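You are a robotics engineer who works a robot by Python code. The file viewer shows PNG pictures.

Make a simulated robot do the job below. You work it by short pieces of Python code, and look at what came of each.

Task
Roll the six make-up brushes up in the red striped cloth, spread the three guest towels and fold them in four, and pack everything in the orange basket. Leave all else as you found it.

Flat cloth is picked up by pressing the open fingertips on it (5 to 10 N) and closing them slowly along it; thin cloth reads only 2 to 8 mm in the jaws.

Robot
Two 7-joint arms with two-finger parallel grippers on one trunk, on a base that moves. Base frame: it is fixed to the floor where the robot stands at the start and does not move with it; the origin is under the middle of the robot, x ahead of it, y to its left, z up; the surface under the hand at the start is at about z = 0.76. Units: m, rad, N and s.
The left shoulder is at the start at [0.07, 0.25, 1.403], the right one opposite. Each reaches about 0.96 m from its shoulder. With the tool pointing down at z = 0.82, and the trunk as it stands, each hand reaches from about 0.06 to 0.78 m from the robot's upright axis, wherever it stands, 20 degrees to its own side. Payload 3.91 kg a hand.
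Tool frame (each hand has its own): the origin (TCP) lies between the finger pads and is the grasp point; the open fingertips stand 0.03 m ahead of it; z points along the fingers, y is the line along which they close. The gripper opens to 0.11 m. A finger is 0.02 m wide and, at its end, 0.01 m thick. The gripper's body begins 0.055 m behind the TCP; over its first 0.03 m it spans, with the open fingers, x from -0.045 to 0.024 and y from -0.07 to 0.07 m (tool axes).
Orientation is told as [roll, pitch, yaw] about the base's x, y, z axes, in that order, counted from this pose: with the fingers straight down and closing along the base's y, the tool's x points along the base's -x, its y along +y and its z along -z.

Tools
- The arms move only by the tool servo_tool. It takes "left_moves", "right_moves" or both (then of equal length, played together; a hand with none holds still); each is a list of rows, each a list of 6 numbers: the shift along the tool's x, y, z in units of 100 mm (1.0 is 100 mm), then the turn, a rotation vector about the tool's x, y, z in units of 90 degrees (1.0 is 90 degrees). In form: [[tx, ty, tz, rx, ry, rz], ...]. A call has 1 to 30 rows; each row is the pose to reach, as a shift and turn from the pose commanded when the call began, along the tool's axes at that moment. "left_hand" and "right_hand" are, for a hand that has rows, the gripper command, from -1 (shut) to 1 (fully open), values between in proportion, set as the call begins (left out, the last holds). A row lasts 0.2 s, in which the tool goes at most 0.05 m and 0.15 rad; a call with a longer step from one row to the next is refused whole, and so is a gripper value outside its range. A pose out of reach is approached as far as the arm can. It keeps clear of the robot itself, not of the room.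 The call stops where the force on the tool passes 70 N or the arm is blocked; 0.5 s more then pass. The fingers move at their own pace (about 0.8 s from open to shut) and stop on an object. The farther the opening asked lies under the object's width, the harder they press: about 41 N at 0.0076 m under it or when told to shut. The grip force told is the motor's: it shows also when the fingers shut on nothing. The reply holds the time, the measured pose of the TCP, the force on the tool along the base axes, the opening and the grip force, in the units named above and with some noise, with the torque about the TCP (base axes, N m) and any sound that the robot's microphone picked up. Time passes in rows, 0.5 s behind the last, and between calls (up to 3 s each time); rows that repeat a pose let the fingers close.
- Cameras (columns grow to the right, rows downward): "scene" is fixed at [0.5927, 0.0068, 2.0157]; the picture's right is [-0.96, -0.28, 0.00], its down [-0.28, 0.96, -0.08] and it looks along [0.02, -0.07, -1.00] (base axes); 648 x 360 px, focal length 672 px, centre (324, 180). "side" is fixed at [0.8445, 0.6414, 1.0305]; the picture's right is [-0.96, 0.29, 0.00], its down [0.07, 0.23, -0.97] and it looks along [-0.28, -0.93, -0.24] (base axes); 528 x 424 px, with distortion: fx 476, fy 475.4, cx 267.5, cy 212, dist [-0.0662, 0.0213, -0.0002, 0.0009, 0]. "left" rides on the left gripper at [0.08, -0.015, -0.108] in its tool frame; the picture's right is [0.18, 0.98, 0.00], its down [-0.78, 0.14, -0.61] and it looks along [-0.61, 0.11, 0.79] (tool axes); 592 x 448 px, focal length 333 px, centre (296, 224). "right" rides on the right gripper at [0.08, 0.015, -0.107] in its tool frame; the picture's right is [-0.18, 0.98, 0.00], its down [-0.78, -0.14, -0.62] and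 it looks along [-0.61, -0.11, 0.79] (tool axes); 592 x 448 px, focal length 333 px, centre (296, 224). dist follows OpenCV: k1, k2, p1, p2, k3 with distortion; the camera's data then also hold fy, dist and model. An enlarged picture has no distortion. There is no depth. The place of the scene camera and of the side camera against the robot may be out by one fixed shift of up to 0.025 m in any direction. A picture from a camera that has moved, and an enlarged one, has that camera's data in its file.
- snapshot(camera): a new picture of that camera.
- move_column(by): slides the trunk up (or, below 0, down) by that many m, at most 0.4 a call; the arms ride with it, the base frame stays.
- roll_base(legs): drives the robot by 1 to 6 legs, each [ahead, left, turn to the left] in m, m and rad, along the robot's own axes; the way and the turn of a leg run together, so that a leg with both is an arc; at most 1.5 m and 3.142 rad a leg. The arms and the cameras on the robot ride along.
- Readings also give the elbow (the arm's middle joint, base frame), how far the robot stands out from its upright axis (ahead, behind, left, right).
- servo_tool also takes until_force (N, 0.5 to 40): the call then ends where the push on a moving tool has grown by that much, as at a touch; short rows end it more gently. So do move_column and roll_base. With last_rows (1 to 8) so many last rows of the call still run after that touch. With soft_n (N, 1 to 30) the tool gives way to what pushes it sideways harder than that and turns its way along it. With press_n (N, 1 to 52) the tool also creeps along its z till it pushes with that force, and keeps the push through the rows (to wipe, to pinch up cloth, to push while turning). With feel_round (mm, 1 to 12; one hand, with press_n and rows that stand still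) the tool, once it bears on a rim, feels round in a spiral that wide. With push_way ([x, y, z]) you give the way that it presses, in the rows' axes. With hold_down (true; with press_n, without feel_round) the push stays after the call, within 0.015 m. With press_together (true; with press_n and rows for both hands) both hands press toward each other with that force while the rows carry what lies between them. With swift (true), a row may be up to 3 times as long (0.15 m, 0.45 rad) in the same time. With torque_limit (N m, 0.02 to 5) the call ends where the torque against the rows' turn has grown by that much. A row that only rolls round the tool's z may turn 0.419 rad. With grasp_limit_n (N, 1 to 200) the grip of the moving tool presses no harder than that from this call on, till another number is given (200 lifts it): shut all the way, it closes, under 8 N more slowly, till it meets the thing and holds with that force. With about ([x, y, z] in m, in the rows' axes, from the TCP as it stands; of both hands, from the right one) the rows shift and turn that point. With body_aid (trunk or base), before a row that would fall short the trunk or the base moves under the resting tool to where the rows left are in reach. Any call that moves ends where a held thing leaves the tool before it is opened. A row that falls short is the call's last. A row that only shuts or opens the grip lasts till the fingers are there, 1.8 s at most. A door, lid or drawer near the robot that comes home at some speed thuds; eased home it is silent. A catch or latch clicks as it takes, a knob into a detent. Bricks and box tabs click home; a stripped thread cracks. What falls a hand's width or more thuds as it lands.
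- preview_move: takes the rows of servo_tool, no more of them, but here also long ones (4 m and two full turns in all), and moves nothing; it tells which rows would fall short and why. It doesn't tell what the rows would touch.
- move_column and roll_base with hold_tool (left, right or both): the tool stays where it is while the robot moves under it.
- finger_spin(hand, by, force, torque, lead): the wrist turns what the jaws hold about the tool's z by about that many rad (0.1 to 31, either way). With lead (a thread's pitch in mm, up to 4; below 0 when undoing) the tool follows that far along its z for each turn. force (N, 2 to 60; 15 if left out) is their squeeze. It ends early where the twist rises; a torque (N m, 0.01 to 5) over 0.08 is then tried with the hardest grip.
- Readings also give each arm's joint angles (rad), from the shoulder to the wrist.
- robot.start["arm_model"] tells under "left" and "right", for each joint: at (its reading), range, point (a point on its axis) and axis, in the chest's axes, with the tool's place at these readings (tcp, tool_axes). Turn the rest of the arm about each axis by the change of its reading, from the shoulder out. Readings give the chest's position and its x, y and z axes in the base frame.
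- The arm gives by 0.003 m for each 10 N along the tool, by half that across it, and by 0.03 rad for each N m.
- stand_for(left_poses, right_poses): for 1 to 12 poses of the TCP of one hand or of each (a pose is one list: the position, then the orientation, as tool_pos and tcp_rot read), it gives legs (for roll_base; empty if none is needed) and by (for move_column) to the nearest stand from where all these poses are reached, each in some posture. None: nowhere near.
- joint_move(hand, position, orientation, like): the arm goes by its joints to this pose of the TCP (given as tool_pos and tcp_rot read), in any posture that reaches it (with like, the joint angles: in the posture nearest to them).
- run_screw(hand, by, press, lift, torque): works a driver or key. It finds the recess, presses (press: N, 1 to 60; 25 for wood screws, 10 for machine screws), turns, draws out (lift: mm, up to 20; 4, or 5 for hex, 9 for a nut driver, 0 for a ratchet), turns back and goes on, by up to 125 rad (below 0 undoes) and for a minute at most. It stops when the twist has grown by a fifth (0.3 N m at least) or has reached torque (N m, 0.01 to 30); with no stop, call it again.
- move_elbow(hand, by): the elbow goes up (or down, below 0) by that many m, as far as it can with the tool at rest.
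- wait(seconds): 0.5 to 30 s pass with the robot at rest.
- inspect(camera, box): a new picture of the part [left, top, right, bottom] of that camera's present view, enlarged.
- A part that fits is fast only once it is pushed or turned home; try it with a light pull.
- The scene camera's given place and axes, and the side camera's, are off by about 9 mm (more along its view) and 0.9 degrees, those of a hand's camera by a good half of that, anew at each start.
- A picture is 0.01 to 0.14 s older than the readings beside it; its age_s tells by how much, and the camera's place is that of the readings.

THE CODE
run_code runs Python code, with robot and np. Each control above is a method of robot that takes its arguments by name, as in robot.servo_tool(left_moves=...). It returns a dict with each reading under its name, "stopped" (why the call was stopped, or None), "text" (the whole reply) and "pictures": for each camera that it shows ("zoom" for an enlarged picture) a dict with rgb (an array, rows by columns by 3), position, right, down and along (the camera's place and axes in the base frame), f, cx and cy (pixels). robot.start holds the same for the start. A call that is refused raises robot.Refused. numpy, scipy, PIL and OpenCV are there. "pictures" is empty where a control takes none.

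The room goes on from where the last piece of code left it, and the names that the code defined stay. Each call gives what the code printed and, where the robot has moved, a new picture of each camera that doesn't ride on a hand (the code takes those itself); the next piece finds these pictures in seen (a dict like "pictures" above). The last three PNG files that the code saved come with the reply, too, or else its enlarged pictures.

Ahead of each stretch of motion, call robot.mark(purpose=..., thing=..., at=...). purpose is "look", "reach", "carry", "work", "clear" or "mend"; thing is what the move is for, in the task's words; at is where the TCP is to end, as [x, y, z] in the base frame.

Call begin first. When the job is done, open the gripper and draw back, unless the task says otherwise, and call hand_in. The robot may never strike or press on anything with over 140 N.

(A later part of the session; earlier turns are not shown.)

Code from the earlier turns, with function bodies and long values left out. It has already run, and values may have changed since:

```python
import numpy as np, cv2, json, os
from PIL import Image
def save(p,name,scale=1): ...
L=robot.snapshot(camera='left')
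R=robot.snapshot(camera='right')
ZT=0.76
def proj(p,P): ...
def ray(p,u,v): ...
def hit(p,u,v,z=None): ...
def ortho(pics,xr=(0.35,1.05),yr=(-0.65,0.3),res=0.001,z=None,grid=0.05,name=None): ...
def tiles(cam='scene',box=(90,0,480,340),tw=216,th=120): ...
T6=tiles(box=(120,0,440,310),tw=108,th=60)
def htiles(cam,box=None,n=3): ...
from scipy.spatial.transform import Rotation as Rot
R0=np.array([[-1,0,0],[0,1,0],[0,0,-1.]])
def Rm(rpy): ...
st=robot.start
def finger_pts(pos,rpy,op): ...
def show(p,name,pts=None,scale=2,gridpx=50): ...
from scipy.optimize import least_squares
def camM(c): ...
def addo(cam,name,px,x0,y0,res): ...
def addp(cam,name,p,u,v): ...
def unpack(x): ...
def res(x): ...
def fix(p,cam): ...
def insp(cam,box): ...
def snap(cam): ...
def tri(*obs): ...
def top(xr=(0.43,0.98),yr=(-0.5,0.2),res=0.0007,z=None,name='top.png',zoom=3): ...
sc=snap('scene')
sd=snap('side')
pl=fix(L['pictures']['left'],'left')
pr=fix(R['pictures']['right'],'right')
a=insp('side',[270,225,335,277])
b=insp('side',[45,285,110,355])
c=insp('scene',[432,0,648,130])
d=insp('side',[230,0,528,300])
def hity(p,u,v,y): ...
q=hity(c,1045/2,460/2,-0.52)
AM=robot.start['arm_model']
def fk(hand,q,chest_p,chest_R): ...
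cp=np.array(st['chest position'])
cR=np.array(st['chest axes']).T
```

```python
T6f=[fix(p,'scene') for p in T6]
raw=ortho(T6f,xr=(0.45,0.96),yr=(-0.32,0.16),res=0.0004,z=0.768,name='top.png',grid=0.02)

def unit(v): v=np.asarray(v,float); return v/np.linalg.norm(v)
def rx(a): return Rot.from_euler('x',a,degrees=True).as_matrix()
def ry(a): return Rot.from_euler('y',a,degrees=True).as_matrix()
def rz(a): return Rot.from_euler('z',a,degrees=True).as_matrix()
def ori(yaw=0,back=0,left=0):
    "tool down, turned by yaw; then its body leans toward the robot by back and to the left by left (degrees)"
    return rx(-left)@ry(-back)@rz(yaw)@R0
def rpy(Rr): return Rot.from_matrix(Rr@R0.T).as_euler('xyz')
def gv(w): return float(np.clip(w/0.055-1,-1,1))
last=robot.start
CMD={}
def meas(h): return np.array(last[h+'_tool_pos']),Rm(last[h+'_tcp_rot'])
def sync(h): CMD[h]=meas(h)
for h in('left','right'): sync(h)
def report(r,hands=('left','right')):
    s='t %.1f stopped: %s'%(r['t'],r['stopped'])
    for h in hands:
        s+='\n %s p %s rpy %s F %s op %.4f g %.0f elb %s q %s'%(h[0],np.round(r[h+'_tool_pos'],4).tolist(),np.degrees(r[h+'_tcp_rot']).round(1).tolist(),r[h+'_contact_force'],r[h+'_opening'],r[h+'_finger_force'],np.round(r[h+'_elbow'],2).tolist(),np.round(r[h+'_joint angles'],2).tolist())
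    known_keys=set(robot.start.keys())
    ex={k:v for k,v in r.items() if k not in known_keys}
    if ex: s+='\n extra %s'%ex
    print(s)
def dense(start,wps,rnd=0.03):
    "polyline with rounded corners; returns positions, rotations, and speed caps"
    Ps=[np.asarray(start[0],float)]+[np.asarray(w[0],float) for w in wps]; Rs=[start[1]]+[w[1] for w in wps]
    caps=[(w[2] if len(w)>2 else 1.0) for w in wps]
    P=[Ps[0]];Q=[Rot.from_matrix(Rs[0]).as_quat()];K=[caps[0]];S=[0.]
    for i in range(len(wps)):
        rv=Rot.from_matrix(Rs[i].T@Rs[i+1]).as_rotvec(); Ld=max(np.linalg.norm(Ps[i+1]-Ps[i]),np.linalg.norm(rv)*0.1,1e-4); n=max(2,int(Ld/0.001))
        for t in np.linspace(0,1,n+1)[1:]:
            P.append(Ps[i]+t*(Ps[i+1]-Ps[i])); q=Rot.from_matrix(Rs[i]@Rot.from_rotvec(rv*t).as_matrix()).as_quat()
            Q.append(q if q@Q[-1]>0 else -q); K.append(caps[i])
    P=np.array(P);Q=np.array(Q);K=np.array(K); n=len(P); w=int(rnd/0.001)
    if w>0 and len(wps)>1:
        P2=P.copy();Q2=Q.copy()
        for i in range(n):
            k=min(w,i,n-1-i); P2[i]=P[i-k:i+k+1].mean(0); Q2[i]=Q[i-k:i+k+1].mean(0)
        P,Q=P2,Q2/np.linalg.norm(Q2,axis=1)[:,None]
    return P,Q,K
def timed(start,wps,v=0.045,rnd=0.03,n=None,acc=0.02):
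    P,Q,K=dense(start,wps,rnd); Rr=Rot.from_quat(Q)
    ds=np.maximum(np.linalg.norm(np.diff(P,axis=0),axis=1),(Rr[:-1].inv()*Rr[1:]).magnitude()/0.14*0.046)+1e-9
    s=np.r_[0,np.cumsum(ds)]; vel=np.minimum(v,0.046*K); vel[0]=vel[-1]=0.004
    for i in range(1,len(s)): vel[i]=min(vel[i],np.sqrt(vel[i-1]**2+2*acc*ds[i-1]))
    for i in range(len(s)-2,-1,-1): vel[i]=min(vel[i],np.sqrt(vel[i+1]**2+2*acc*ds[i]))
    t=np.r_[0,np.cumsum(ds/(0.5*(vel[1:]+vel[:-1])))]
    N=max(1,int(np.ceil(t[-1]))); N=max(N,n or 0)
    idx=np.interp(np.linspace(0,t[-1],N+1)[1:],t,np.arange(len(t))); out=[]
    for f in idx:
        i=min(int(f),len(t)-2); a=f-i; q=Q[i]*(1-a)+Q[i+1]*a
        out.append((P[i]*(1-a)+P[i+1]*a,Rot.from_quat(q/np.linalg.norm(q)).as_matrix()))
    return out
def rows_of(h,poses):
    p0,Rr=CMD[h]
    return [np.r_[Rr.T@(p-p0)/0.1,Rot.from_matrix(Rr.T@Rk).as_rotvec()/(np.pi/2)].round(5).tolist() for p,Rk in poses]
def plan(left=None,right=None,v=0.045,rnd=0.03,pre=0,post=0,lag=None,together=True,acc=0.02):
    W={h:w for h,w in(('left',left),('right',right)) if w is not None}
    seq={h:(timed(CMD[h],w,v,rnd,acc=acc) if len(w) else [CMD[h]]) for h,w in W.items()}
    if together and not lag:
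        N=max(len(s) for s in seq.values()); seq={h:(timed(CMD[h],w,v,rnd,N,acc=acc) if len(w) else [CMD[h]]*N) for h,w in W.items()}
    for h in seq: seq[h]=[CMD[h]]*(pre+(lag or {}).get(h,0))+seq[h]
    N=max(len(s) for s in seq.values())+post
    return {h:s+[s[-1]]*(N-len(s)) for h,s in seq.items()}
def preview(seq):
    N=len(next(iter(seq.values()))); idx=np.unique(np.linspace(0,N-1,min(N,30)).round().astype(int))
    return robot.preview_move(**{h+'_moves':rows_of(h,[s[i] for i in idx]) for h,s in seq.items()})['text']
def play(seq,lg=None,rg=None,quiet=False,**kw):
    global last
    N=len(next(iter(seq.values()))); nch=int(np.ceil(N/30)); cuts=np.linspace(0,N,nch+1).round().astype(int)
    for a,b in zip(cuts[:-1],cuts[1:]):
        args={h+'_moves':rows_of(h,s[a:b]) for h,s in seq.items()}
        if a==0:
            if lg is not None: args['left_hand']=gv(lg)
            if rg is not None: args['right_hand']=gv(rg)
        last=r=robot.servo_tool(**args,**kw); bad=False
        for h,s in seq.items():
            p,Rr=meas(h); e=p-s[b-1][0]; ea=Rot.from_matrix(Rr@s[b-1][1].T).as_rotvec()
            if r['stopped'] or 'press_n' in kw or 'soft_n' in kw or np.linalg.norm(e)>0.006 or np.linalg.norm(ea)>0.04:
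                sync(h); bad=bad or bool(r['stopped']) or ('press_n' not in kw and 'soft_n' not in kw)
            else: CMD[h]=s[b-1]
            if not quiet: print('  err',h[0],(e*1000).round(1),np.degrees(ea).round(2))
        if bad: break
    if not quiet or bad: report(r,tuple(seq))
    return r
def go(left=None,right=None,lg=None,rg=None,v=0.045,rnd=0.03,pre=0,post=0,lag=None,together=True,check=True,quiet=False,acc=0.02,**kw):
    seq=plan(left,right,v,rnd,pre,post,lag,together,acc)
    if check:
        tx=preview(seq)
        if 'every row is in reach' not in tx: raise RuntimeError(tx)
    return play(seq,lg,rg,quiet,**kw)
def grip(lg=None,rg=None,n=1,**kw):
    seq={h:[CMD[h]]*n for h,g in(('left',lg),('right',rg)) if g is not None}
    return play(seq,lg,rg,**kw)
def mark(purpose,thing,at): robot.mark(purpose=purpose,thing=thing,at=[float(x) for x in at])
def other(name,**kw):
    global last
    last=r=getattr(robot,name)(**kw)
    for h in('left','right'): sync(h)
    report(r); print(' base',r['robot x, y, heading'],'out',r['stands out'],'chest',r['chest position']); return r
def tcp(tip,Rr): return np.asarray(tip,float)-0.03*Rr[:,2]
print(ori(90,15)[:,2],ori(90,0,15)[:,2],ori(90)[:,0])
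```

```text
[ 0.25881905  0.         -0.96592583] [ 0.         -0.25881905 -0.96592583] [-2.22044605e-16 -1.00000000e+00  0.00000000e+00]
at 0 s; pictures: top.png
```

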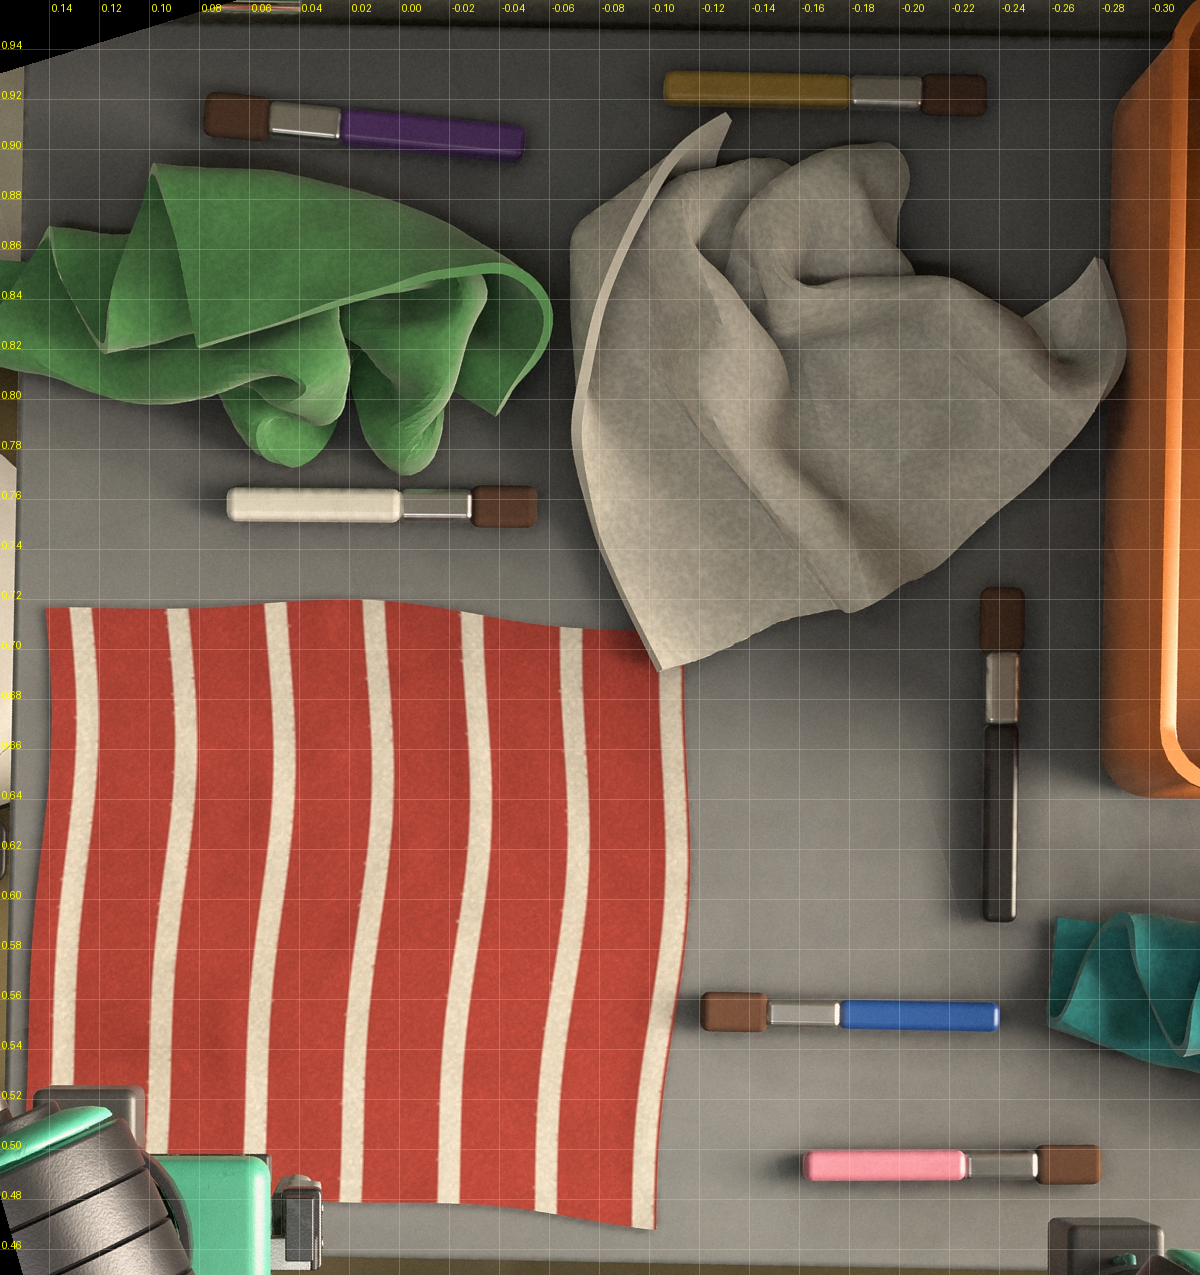

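```python
BR=dict(purple=(0.908,0.014,-5.1),yellow=(0.923,-0.170,-1.2),white=(0.7575,0.007,-0.5),black=(0.658,-0.2405,90),blue=(0.554,-0.180,-0.9),pink=(0.4936,-0.221,0))
mark('reach','make-up brushes',[0.6035,-0.1856,0.907])
r=other('roll_base',legs=[[0.16,0.05,0.0]])
print(r['text'])
```

```text
t 2.1 stopped: None
 l p [0.6546, 0.1511, 0.9846] rpy [0.1, 0.0, 0.3] F [-0.2, 0.1, 0.1] op 0.1100 g 0 elb [0.48, 0.48, 1.15] q [0.76, 0.52, -1.18, 1.84, 0.89, -1.68, 1.15]
 r p [0.6045, -0.1855, 0.907] rpy [-0.2, 0.1, -0.1] F [-0.2, 0.4, 0.2] op 0.1100 g 0 elb [0.37, -0.47, 1.14] q [0.45, 0.78, -1.0, 1.91, -2.36, 1.5, -2.21]
 base [0.1598, 0.0501, -0.001] out [0.54, 0.29, 0.51, 0.6] chest [0.1659, 0.0492, 1.4031]
t: 2.1
left_tool_pos: [0.6546, 0.1511, 0.9846]
left_tcp_rot: [0.002, 0.0, 0.005]
left_contact_force: [-0.2, 0.1, 0.1]
left_torque: [-0.01, -0.01, 0.0]
left_opening: 0.11
left_finger_force: 0.1
left_joint angles: [0.761, 0.515, -1.175, 1.838, 0.888, -1.677, 1.148]
left_elbow: [0.4831, 0.4809, 1.1498]
right_tool_pos: [0.6045, -0.1855, 0.907]
right_tcp_rot: [-0.003, 0.002, -0.002]
right_contact_force: [-0.2, 0.4, 0.2]
right_torque: [-0.06, -0.01, 0.0]
right_opening: 0.11
right_finger_force: 0.1
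right_joint angles: [0.449, 0.782, -1.005, 1.906, -2.358, 1.497, -2.213]
right_elbow: [0.369, -0.47, 1.141]
trunk travel left (down, up): [-0.838, 0.102]
robot x, y, heading: [0.1598, 0.0501, -0.001]
stands out: [0.54, 0.29, 0.51, 0.6]
chest position: [0.1659, 0.0492, 1.4031]
chest axes: [[1.0, -0.0001, -0.0032], [0.0001, 1.0, 0.0004], [0.0032, -0.0004, 1.0]]
at 2 s; pictures: scene, side
```

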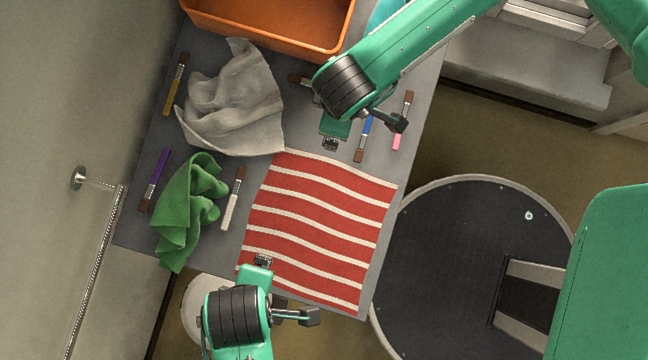

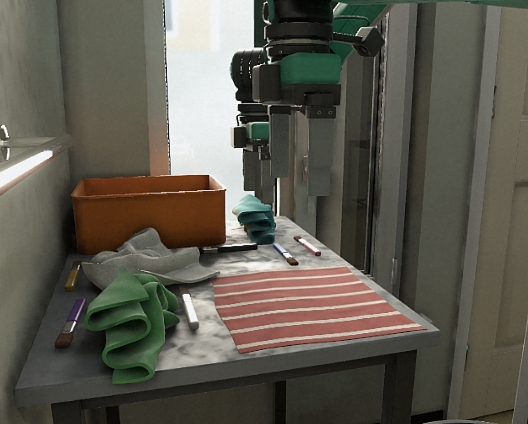

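```python
def chest(): return np.array(last['chest position']),np.array(last['chest axes']).T
def ik(h,p,Rr,q0,dz=0,w=0.01):
    cp,cR=chest(); cp=cp+[0,0,dz]; rng=np.array(AM[h]['range']); q0=np.clip(q0,rng[:,0]+1e-3,rng[:,1]-1e-3)
    def f(q):
        a,b,_=fk(h,q,cp,cR); return np.r_[(a-p)*10,Rot.from_matrix(b@Rr.T).as_rotvec()*2,w*(q-q0)]
    s=least_squares(f,q0,bounds=(rng[:,0],rng[:,1])); a,b,pts=fk(h,s.x,cp,cR)
    return s.x,np.linalg.norm(a-p),pts
Rb=ori(0,20,15); tipb=np.array([0.652,-0.2405,0.7645]); hov=tcp(tipb,Rb)+[-0.01,0.03,0.13]
qf=np.array([0.449,0.782,-1.005,1.906,0.783,-1.497,0.928])
q1,e,pts=ik('right',hov,Rb,qf); print(hov,q1.round(2),e,pts[3])
q0=np.array(last['right_joint angles'])
for t in np.linspace(0,1,9):
    a,b,pts=fk('right',q0+(q1-q0)*t,*chest()); print(a.round(3),b[:,2].round(2),pts[3].round(2))
```

```text
[ 0.6317394  -0.20320369  0.9217302 ] [ 0.46  0.78 -1.11  1.97  0.32 -1.53  1.03] 1.1088444833750679e-06 [ 0.37129037 -0.46820406  1.1408859 ]
[ 0.602 -0.185  0.909] [ 0. -0. -1.] [ 0.37 -0.47  1.14]
[ 0.593 -0.091  0.931] [-0.02  0.47 -0.88] [ 0.37 -0.47  1.14]
[ 0.604 -0.023  0.987] [ 0.06  0.81 -0.58] [ 0.37 -0.47  1.14]
[0.64  0.002 1.047] [ 0.27  0.93 -0.26] [ 0.37 -0.47  1.14]
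[ 0.692 -0.014  1.082] [ 0.56  0.82 -0.08] [ 0.37 -0.47  1.14]
[ 0.735 -0.059  1.072] [ 0.82  0.57 -0.12] [ 0.37 -0.47  1.14]
[ 0.746 -0.115  1.025] [ 0.89  0.25 -0.37] [ 0.37 -0.47  1.14]
[ 0.709 -0.166  0.964] [ 0.73 -0.03 -0.69] [ 0.37 -0.47  1.14]
[ 0.632 -0.203  0.922] [ 0.34 -0.24 -0.91] [ 0.37 -0.47  1.14]
at 2 s; pictures: none, as the robot has not moved
```

```python
mark('reach','black make-up brush',hov)
try:
    r=other('joint_move',hand='right',position=hov.tolist(),orientation=rpy(Rb).tolist(),like=q1.tolist())
    print(rpy(Rb)*57.3)
    show(snap('right'),'r.png',np.array([tipb]),scale=1.5)
except robot.Refused as e: print('refused',e)
```

```text
t 7.1 stopped: None
 l p [0.6545, 0.1511, 0.9843] rpy [0.1, 0.0, 0.3] F [-0.1, 0.2, 0.1] op 0.1100 g 0 elb [0.48, 0.48, 1.15] q [0.76, 0.51, -1.18, 1.84, 0.89, -1.68, 1.15]
 r p [0.6319, -0.2038, 0.9215] rpy [-15.9, -19.3, 5.3] F [0.3, 0.2, -1.3] op 0.1100 g 0 elb [0.36, -0.47, 1.14] q [0.43, 0.77, -1.07, 1.98, 0.3, -1.54, 1.01]
 base [0.1596, 0.0501, -0.001] out [0.54, 0.29, 0.51, 0.6] chest [0.1656, 0.0493, 1.4036]
[-15.9164382  -19.29241814   5.38191677]
at 7 s; pictures: scene, side, r.png
```

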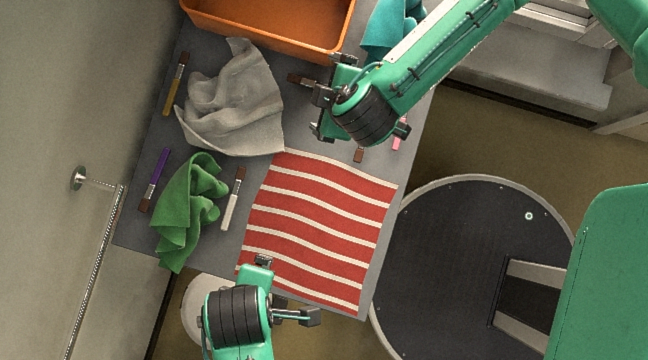

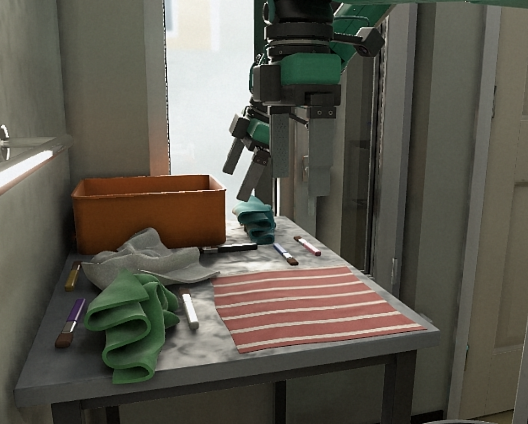

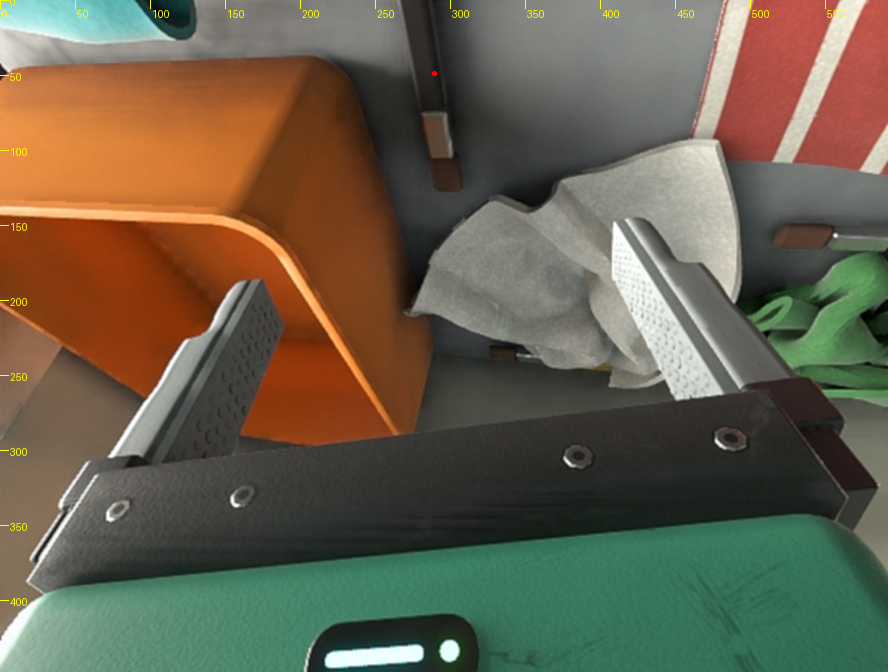

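```python
def low(Rr,op):
    "how far the lowest fingertip corner lies under the middle of the tips"
    return max(-(Rr@np.array([x,y,0]))[2] for x in(-.009,.009) for y in(-(op/2+.008),op/2+.008))
def touch(h,d=0.02,f=3.0,way=(0,0,-1),step=0.005,quiet=False):
    p,Rr=CMD[h]; n=int(np.ceil(d/step))
    return play({h:[(p+np.asarray(way,float)*d*(i+1)/n,Rr) for i in range(n)]},until_force=f,quiet=quiet)
def tip(h):
    p,Rr=meas(h); return p+0.03*Rr[:,2]
Rb=ori(0,30,4); op=0.032
t0=np.array([0.655,-0.2415,ZT+low(Rb,op)]); g=tcp(t0,Rb)
mark('reach','black make-up brush',g)
go(right=[(g+[-0.015,0.012,0.06],Rb),(g+[0,0,0.010],Rb,0.6)],rg=op)
touch('right',0.018)
print(tip('right'),t0)
show(snap('right'),'r.png',scale=1.5)
```

```text
err r [-0.1  0.3 -0.2] [ 0.18 -0.1   0.03]
t 8.7 stopped: None
 r p [0.6399, -0.2394, 0.8019] rpy [-4.4, -30.0, 2.2] F [-0.1, 0.0, -0.9] op 0.0322 g 0 elb [0.32, -0.48, 1.13] q [0.26, 0.8, -1.07, 1.71, 0.1, -0.94, 1.13]
 extra {"right joints allow a turn about the tool's z of": [3.316, -5.236]}
  err r [-0.1  0.2  7.5] [0.13 0.02 0.06]
t 10.1 stopped: stopped in row 4 (right hand): the force on the tool changed by as much as was asked; the commanded pose now lies on the row's line, as far along as the tool got
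 r p [0.6399, -0.2395, 0.7916] rpy [-4.5, -29.9, 2.3] F [-0.1, 0.0, -1.0] op 0.0322 g 0 elb [0.32, -0.47, 1.12] q [0.26, 0.79, -1.07, 1.68, 0.09, -0.92, 1.13]
 extra {"right joints allow a turn about the tool's z of": [3.316, -5.236], 'stopped in row 4 (right hand)': "the force on the tool changed by as much as was asked; the commanded pose now lies on the row's line, as far along as the tool got"}
[ 0.65489451 -0.2412394   0.76567436] [ 0.655      -0.2415      0.76616319]
at 10 s; pictures: scene, side, r.png
```

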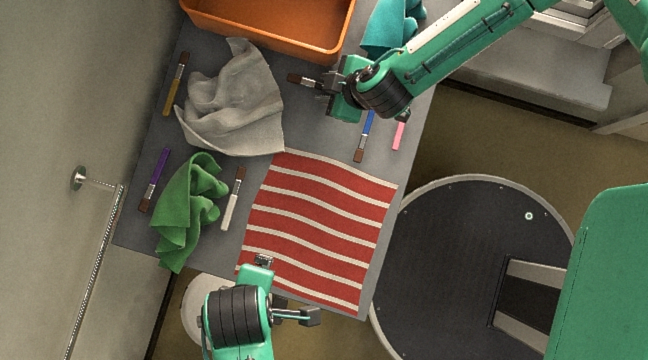

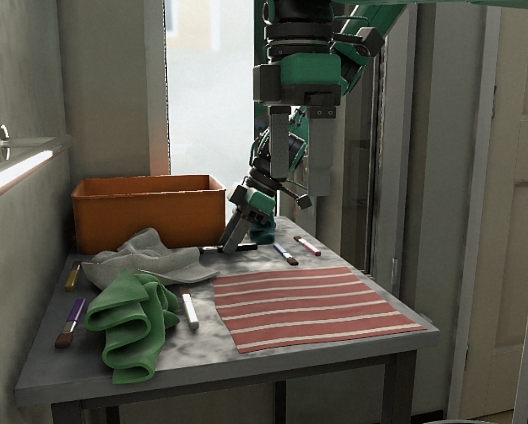

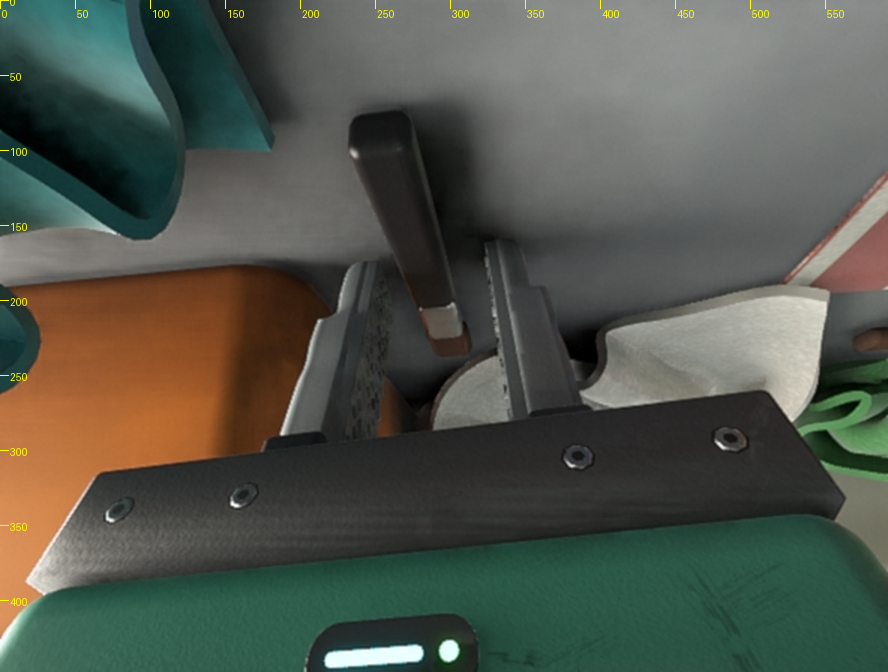

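```python
p,_=CMD['right']; p=p+[0,0,0.0006]
play({'right':[(p,Rb)]*2},rg=0.0,grasp_limit_n=25)
Rp=rz(90)@Rb; tp=np.array([0.561,0.013,tip('right')[2]+0.002]); gp=tcp(tp,Rp)
mark('carry','black make-up brush',gp)
go(right=[(p+[-0.015,0.02,0.05],Rb),(gp+[0,-0.02,0.05],Rp),(gp,Rp,0.5)])
show(snap('right'),'r.png',scale=1.5)
show(insp('side',[200,220,440,360]),'z.png')
```

```text
err r [ 0.3  0.8 -0.4] [-0.07  0.01  0.06]
t 10.9 stopped: None
 r p [0.6402, -0.2387, 0.7918] rpy [-4.7, -29.9, 2.4] F [-0.1, 0.3, -1.2] op 0.0132 g 19 elb [0.32, -0.47, 1.12] q [0.26, 0.78, -1.07, 1.68, 0.09, -0.92, 1.13]
 extra {"right joints allow a turn about the tool's z of": [3.316, -5.236]}
  err r [ 0.6  0.5 -0.7] [-0.02  0.13  0.13]
t 14.7 stopped: None
 r p [0.5598, -0.0015, 0.7931] rpy [-4.5, -29.9, 92.4] F [-1.0, -0.3, 0.9] op 0.0129 g 24 elb [0.47, -0.4, 1.15] q [0.76, 0.58, -1.77, 1.65, 0.84, -0.55, -0.3]
 extra {"right joints allow a turn about the tool's z of": [4.538, -4.189]}
at 15 s; pictures: scene, side, r.png, z.png
```

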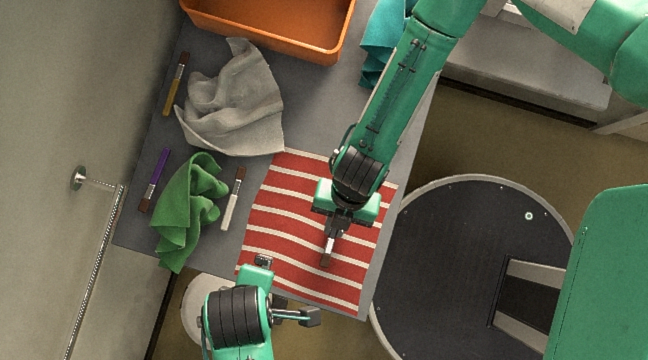

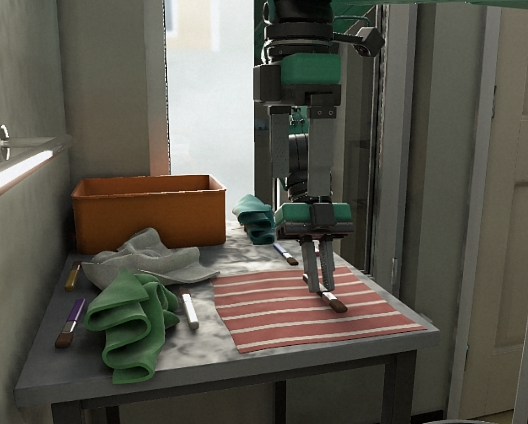

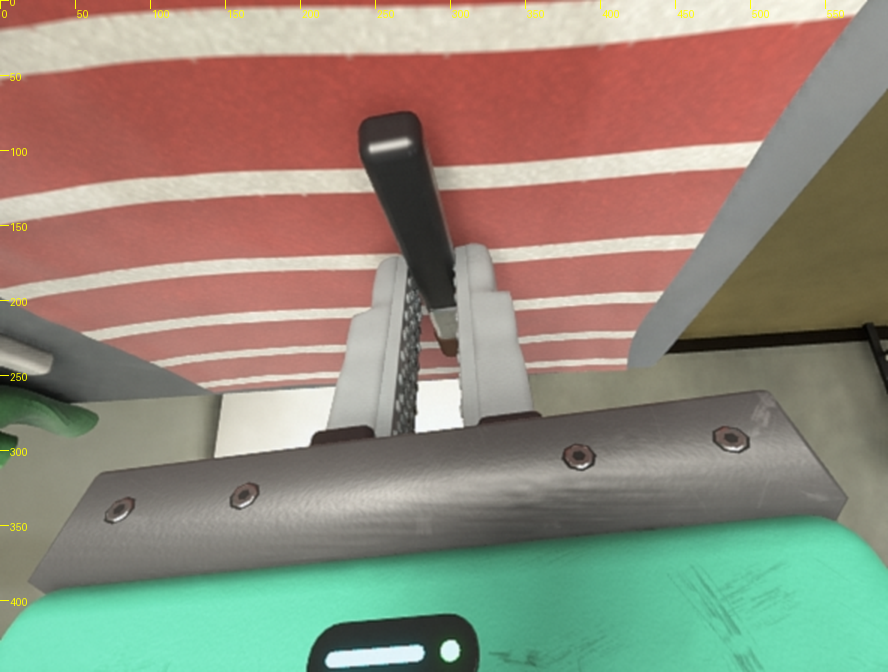

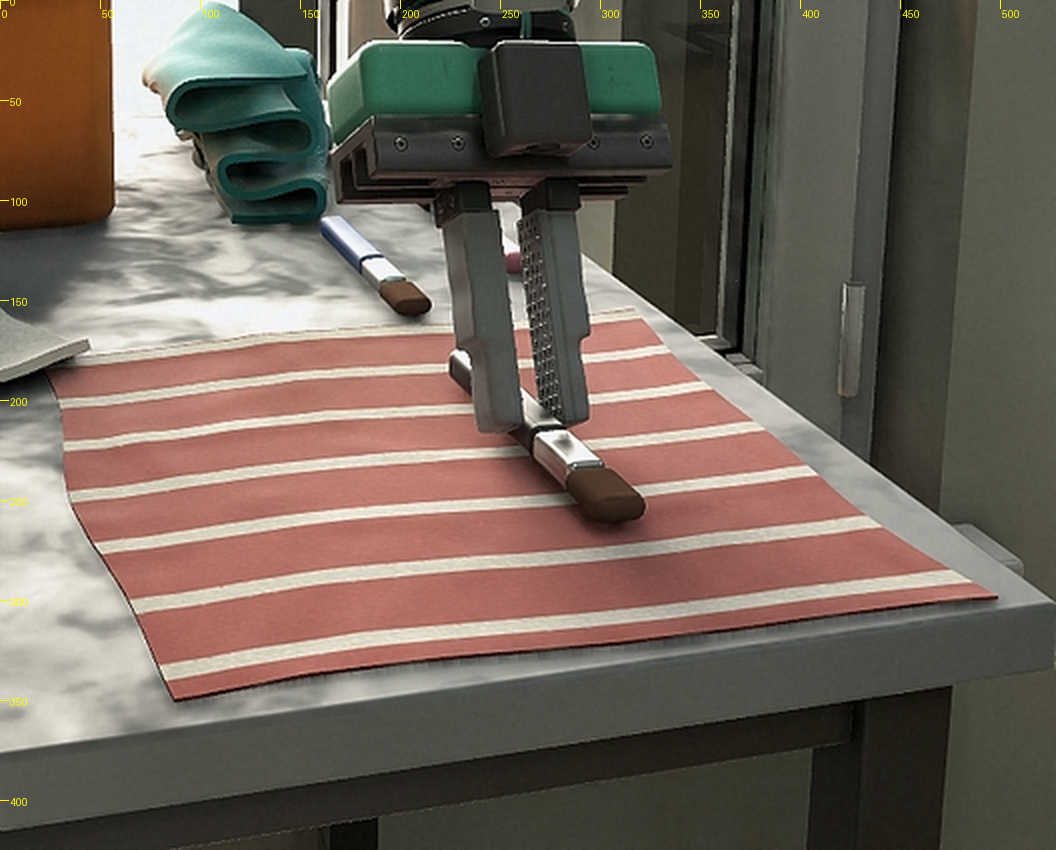

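```python
Ry_=ori(90-1.2,15,8); opy=0.028
ty=np.array([0.923,-0.162,ZT+low(Ry_,opy)]); gy=tcp(ty,Ry_)
Rw=ori(-90.5,0,12); opw=0.026
tw=np.array([0.7565,0.052,ZT+low(Rw,opw)]); gw=tcp(tw,Rw)
print(gy,gw)
p,Rr=CMD['right']
mark('clear','black make-up brush',p+[0,-0.02,0.06])
grip(rg=opy,quiet=True)
mark('reach','yellow and white make-up brushes',gy)
go(right=[(p+[0,-0.02,0.06],Rr),(np.array([0.79,-0.16,1.01]),Ry_)],left=[(gw+[0,0.012,0.17],Rw)],lg=opw)
r=other('move_column',by=-0.10)
print(preview(plan(right=[(gy+[-0.02,0,0.08],Ry_),(gy,Ry_)],left=[(gw,Rw)])))
a=snap('left'); b=snap('right')
ortho([a],xr=(0.68,0.86),yr=(-0.08,0.14),res=0.0003,z=0.768,grid=0.02,name='l.png')
ortho([b],xr=(0.78,0.98),yr=(-0.30,-0.05),res=0.0003,z=0.768,grid=0.02,name='r.png')
top((0.46,0.73),(-0.13,0.16),0.0004,0.768)
```

```text
[ 0.91523543 -0.15796707  0.79560123] [0.7565     0.05823735 0.79125366]
  err l [ 0.  -0.2 -0.1] [ 0.02 -0.18 -0.04]
  err r [ 0.7  1.5 -0.3] [ 0.01  0.09 -0.03]
t 18.7 stopped: None
 l p [0.7565, 0.07, 0.9612] rpy [0.3, -12.0, -90.6] F [-0.3, 0.4, 0.3] op 0.0260 g 0 elb [0.55, 0.42, 1.19] q [0.98, 0.35, -1.37, 1.43, 1.13, -1.29, -0.56]
 r p [0.7907, -0.1585, 1.0097] rpy [-15.1, 7.7, 88.8] F [0.2, 0.0, -0.8] op 0.0280 g 0 elb [0.55, -0.43, 1.31] q [1.3, 0.65, -1.74, 1.66, 1.0, -1.26, -0.41]
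 extra {"left joints allow a turn about the tool's z of": [2.443, -4.189], "right joints allow a turn about the tool's z of": [4.538, -2.793]}
t 20.4 stopped: None
 l p [0.7567, 0.0699, 0.8623] rpy [0.2, -11.9, -90.5] F [-0.1, -0.4, 0.0] op 0.0260 g 0 elb [0.55, 0.42, 1.1] q [0.98, 0.35, -1.36, 1.42, 1.13, -1.3, -0.56]
 r p [0.7902, -0.1589, 0.9106] rpy [-15.2, 7.7, 88.8] F [0.0, 0.1, -0.7] op 0.0280 g 0 elb [0.55, -0.43, 1.22] q [1.31, 0.65, -1.76, 1.66, 1.01, -1.25, -0.41]
 base [0.1597, 0.0501, -0.001] out [0.67, 0.29, 0.44, 0.56] chest [0.1663, 0.0489, 1.3031]
every row is in reach
at 20 s; pictures: scene, side, l.png, r.png, top.png
```

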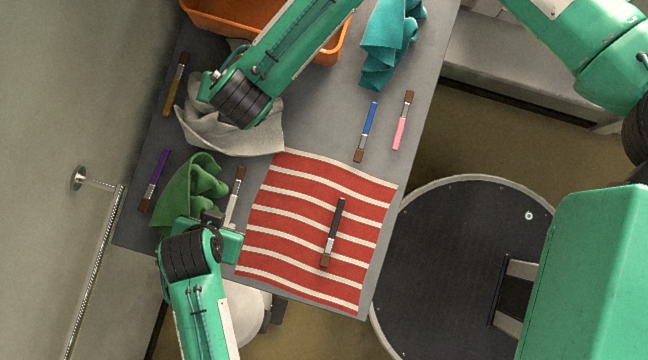

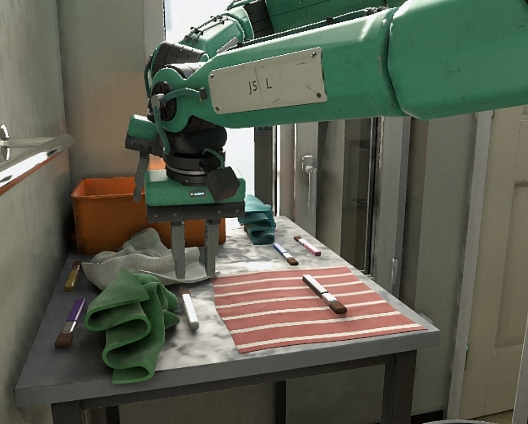

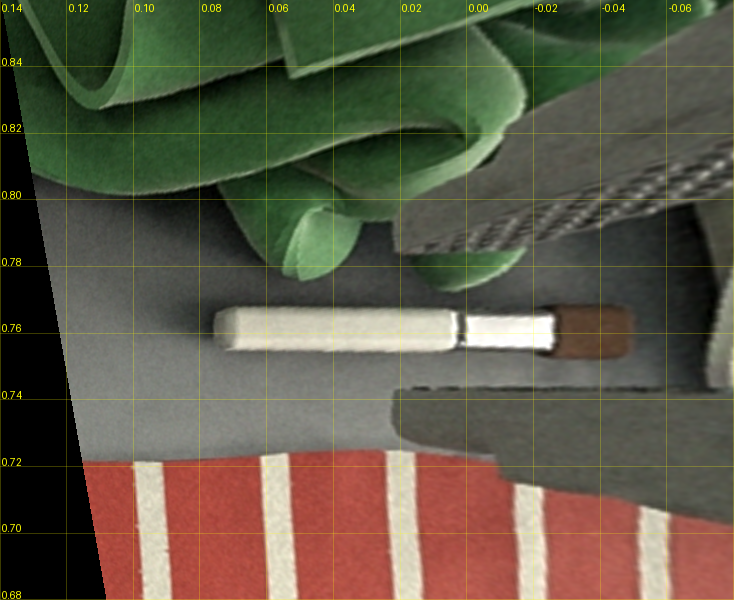

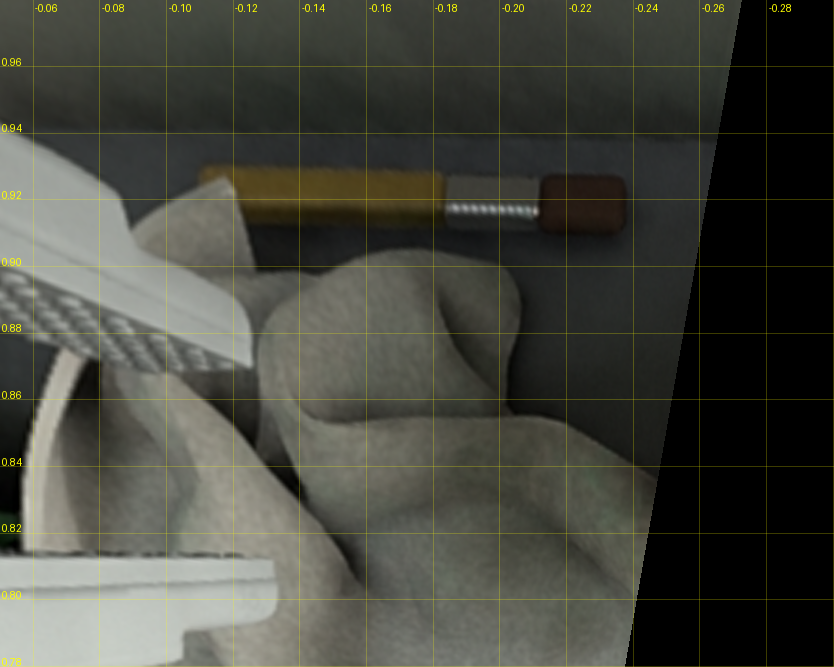

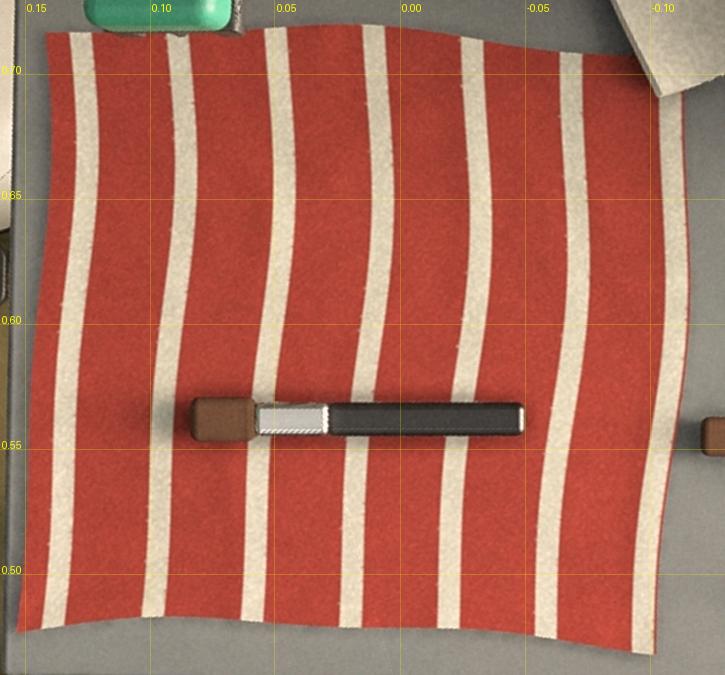

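```python
gw2=gw+[0.0035,0.005,0.001]; gy2=gy+[-0.003,-0.002,0.006]
mark('reach','yellow and white make-up brushes',gy2)
go(right=[(gy2+[-0.022,0,0.075],Ry_),(gy2,Ry_,0.5)],left=[(gw2,Rw)],until_force=None) if False else go(right=[(gy2+[-0.022,0,0.075],Ry_),(gy2,Ry_,0.5)],left=[(gw2,Rw)])
touch('right',0.012,step=0.004)
print(tip('right'),ty,tip('left'),tw)
show(snap('left'),'l.png',scale=1.5); show(snap('right'),'r.png',scale=1.5)
show(insp('side',[30,150,270,380]),'z.png')
```

```text
err l [0.  0.9 0.9] [ 0.08 -0.18  0.08]
  err r [-0.3 -0.1 -0.5] [-0.1   0.09 -0.03]
t 22.4 stopped: None
 l p [0.76, 0.0641, 0.7932] rpy [0.3, -11.9, -90.5] F [0.0, 0.8, 4.4] op 0.0260 g 0 elb [0.54, 0.39, 1.07] q [0.91, 0.29, -1.39, 1.26, 1.09, -1.19, -0.63]
 r p [0.9119, -0.1601, 0.8011] rpy [-15.1, 7.8, 88.8] F [-0.3, -0.2, -0.3] op 0.0280 g 0 elb [0.58, -0.32, 1.15] q [1.17, 0.35, -1.73, 0.93, 1.11, -1.01, -0.77]
 extra {"left joints allow a turn about the tool's z of": [2.443, -4.189], "right joints allow a turn about the tool's z of": [4.014, -2.269]}
  err r [ 0.6 -0.   5.8] [-0.1   0.09 -0.03]
t 23.6 stopped: stopped in row 3 (right hand): the force on the tool changed by as much as was asked; the commanded pose now lies on the row's line, as far along as the tool got
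 r p [0.9128, -0.16, 0.7954] rpy [-15.1, 7.8, 88.8] F [0.2, 0.0, -0.7] op 0.0280 g 0 elb [0.58, -0.31, 1.15] q [1.16, 0.34, -1.72, 0.91, 1.1, -1.0, -0.77]
 extra {"right joints allow a turn about the tool's z of": [4.014, -2.269], 'stopped in row 3 (right hand)': "the force on the tool changed by as much as was asked; the commanded pose now lies on the row's line, as far along as the tool got"}
[ 0.920516   -0.16408891  0.76669906] [ 0.923      -0.162       0.76690547] [0.76015917 0.05750353 0.76434734] [0.7565     0.052      0.76190924]
at 24 s; pictures: scene, side, l.png, r.png, z.png
```

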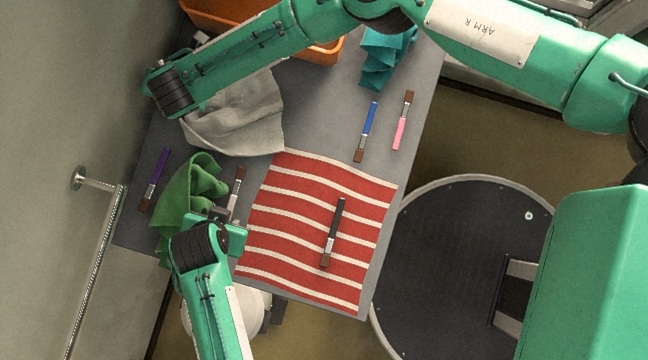

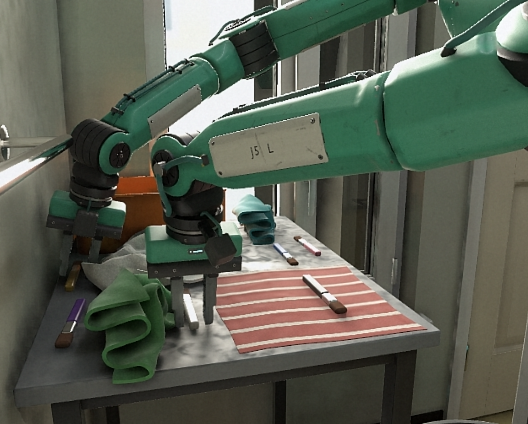

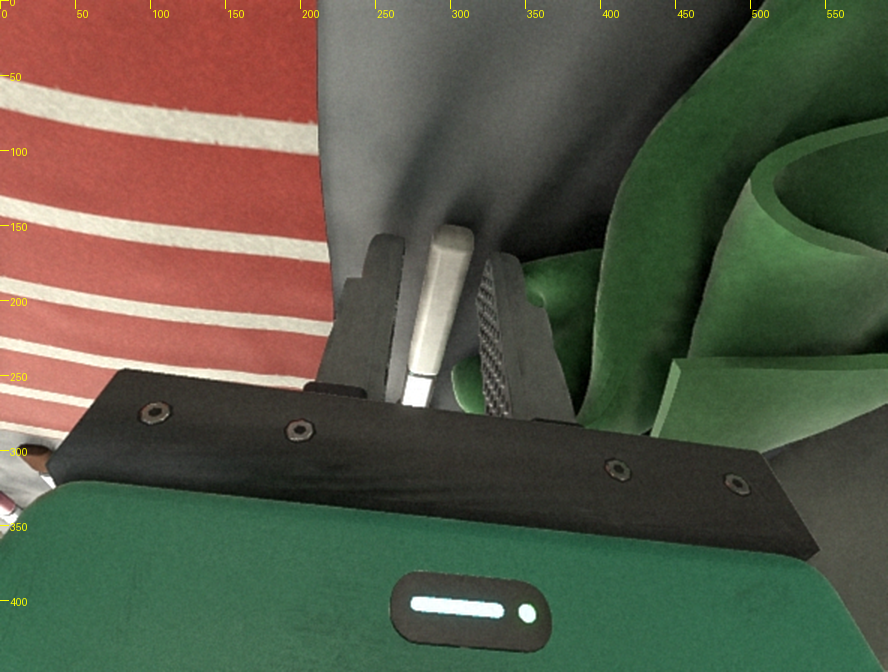

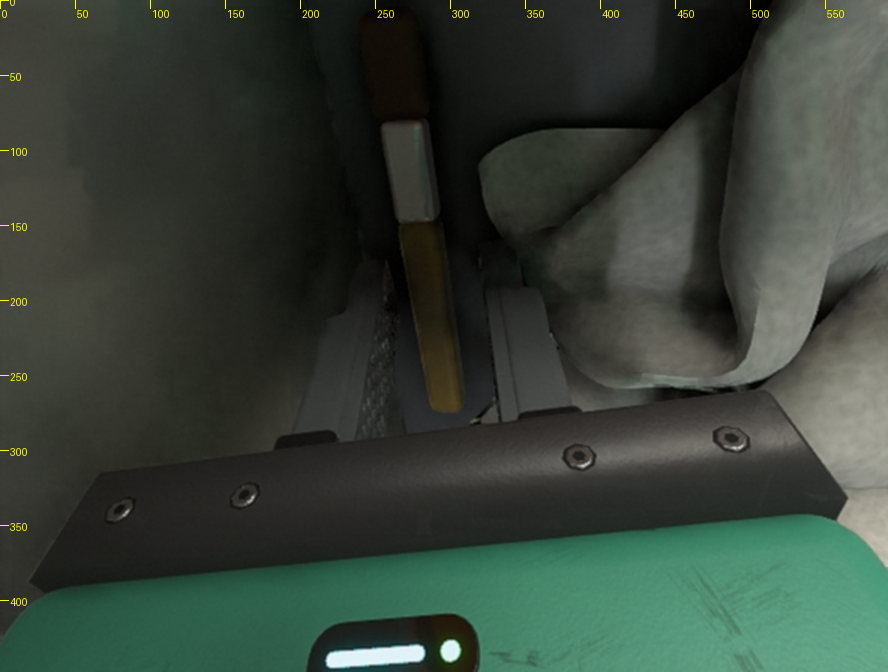

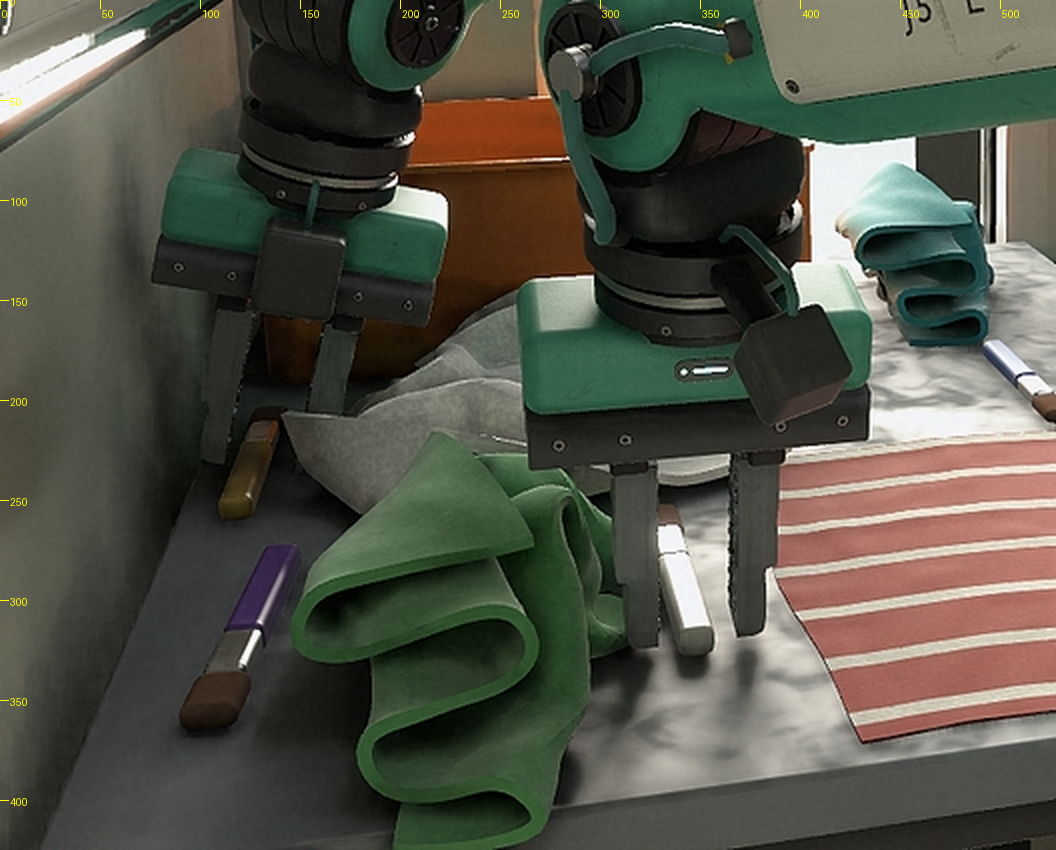

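```python
pr_,_=CMD['right']; pl_,_=CMD['left']
play({'right':[(pr_+[0,0,-0.0006],Ry_),(pr_+[0,0,-0.0013],Ry_)],'left':[(pl_+[0,0,0.0015],Rw)]*2},lg=0,rg=0,grasp_limit_n=25)
# white goes beside the black one; yellow comes out from the wall meanwhile
tw3=np.array([0.5795+0.003,0.017+0.0455+0.004,ZT+0.002+0.013+0.002]); gw3=tcp(tw3,ori(-90,0,12))
mark('carry','white make-up brush',gw3)
go(left=[(pl_+[-0.008,0,0.045],Rw),(gw3+[0.01,0,0.03],ori(-90,0,12)),(gw3,ori(-90,0,12),0.5)],
   right=[(pr_+[-0.004,0,0.05],Ry_),(pr_+[-0.06,0,0.11],Ry_),(np.array([0.74,-0.17,0.90]),ori(90,5,-10))])
show(snap('left'),'l.png',scale=1.5); show(snap('right'),'r.png',scale=1.5)
show(insp('side',[260,240,380,336]),'z.png')
```

```text
err r [0.5 0.2 0.5] [ 0.18 -0.14 -0.  ]
  err l [-1.6  1.2  2. ] [ 0.2  -0.18  0.14]
t 25.1 stopped: None
 r p [0.9133, -0.1598, 0.7946] rpy [-15.3, 7.5, 88.8] F [-0.3, 0.3, 0.8] op 0.0126 g 23 elb [0.58, -0.32, 1.15] q [1.16, 0.34, -1.72, 0.91, 1.1, -0.99, -0.77]
 l p [0.7584, 0.0644, 0.7958] rpy [0.3, -11.8, -90.4] F [-0.1, -0.1, 0.0] op 0.0120 g 24 elb [0.54, 0.4, 1.07] q [0.92, 0.29, -1.39, 1.28, 1.09, -1.2, -0.62]
 extra {"left joints allow a turn about the tool's z of": [2.443, -4.189], "right joints allow a turn about the tool's z of": [4.014, -2.269]}
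  err l [-1.7  0.7  1.5] [ 0.03 -0.11  0.13]
  err r [-0.9 -0.2  0.5] [-0.09 -0.1  -0.01]
t 27.3 stopped: None
 l p [0.5808, 0.0734, 0.8078] rpy [0.1, -12.0, -89.9] F [0.0, 0.1, 0.2] op 0.0120 g 23 elb [0.48, 0.47, 1.04] q [0.77, 0.49, -1.48, 1.84, 0.85, -1.27, -0.22]
 r p [0.7391, -0.1702, 0.9005] rpy [-5.1, -9.9, 90.0] F [-0.4, -0.2, -0.1] op 0.0123 g 22 elb [0.5, -0.48, 1.2] q [1.22, 0.82, -1.65, 1.72, 1.3, -1.09, -0.62]
 extra {"left joints allow a turn about the tool's z of": [3.491, -4.189], "right joints allow a turn about the tool's z of": [3.665, -2.443]}
at 27 s; pictures: scene, side, l.png, r.png, z.png
```

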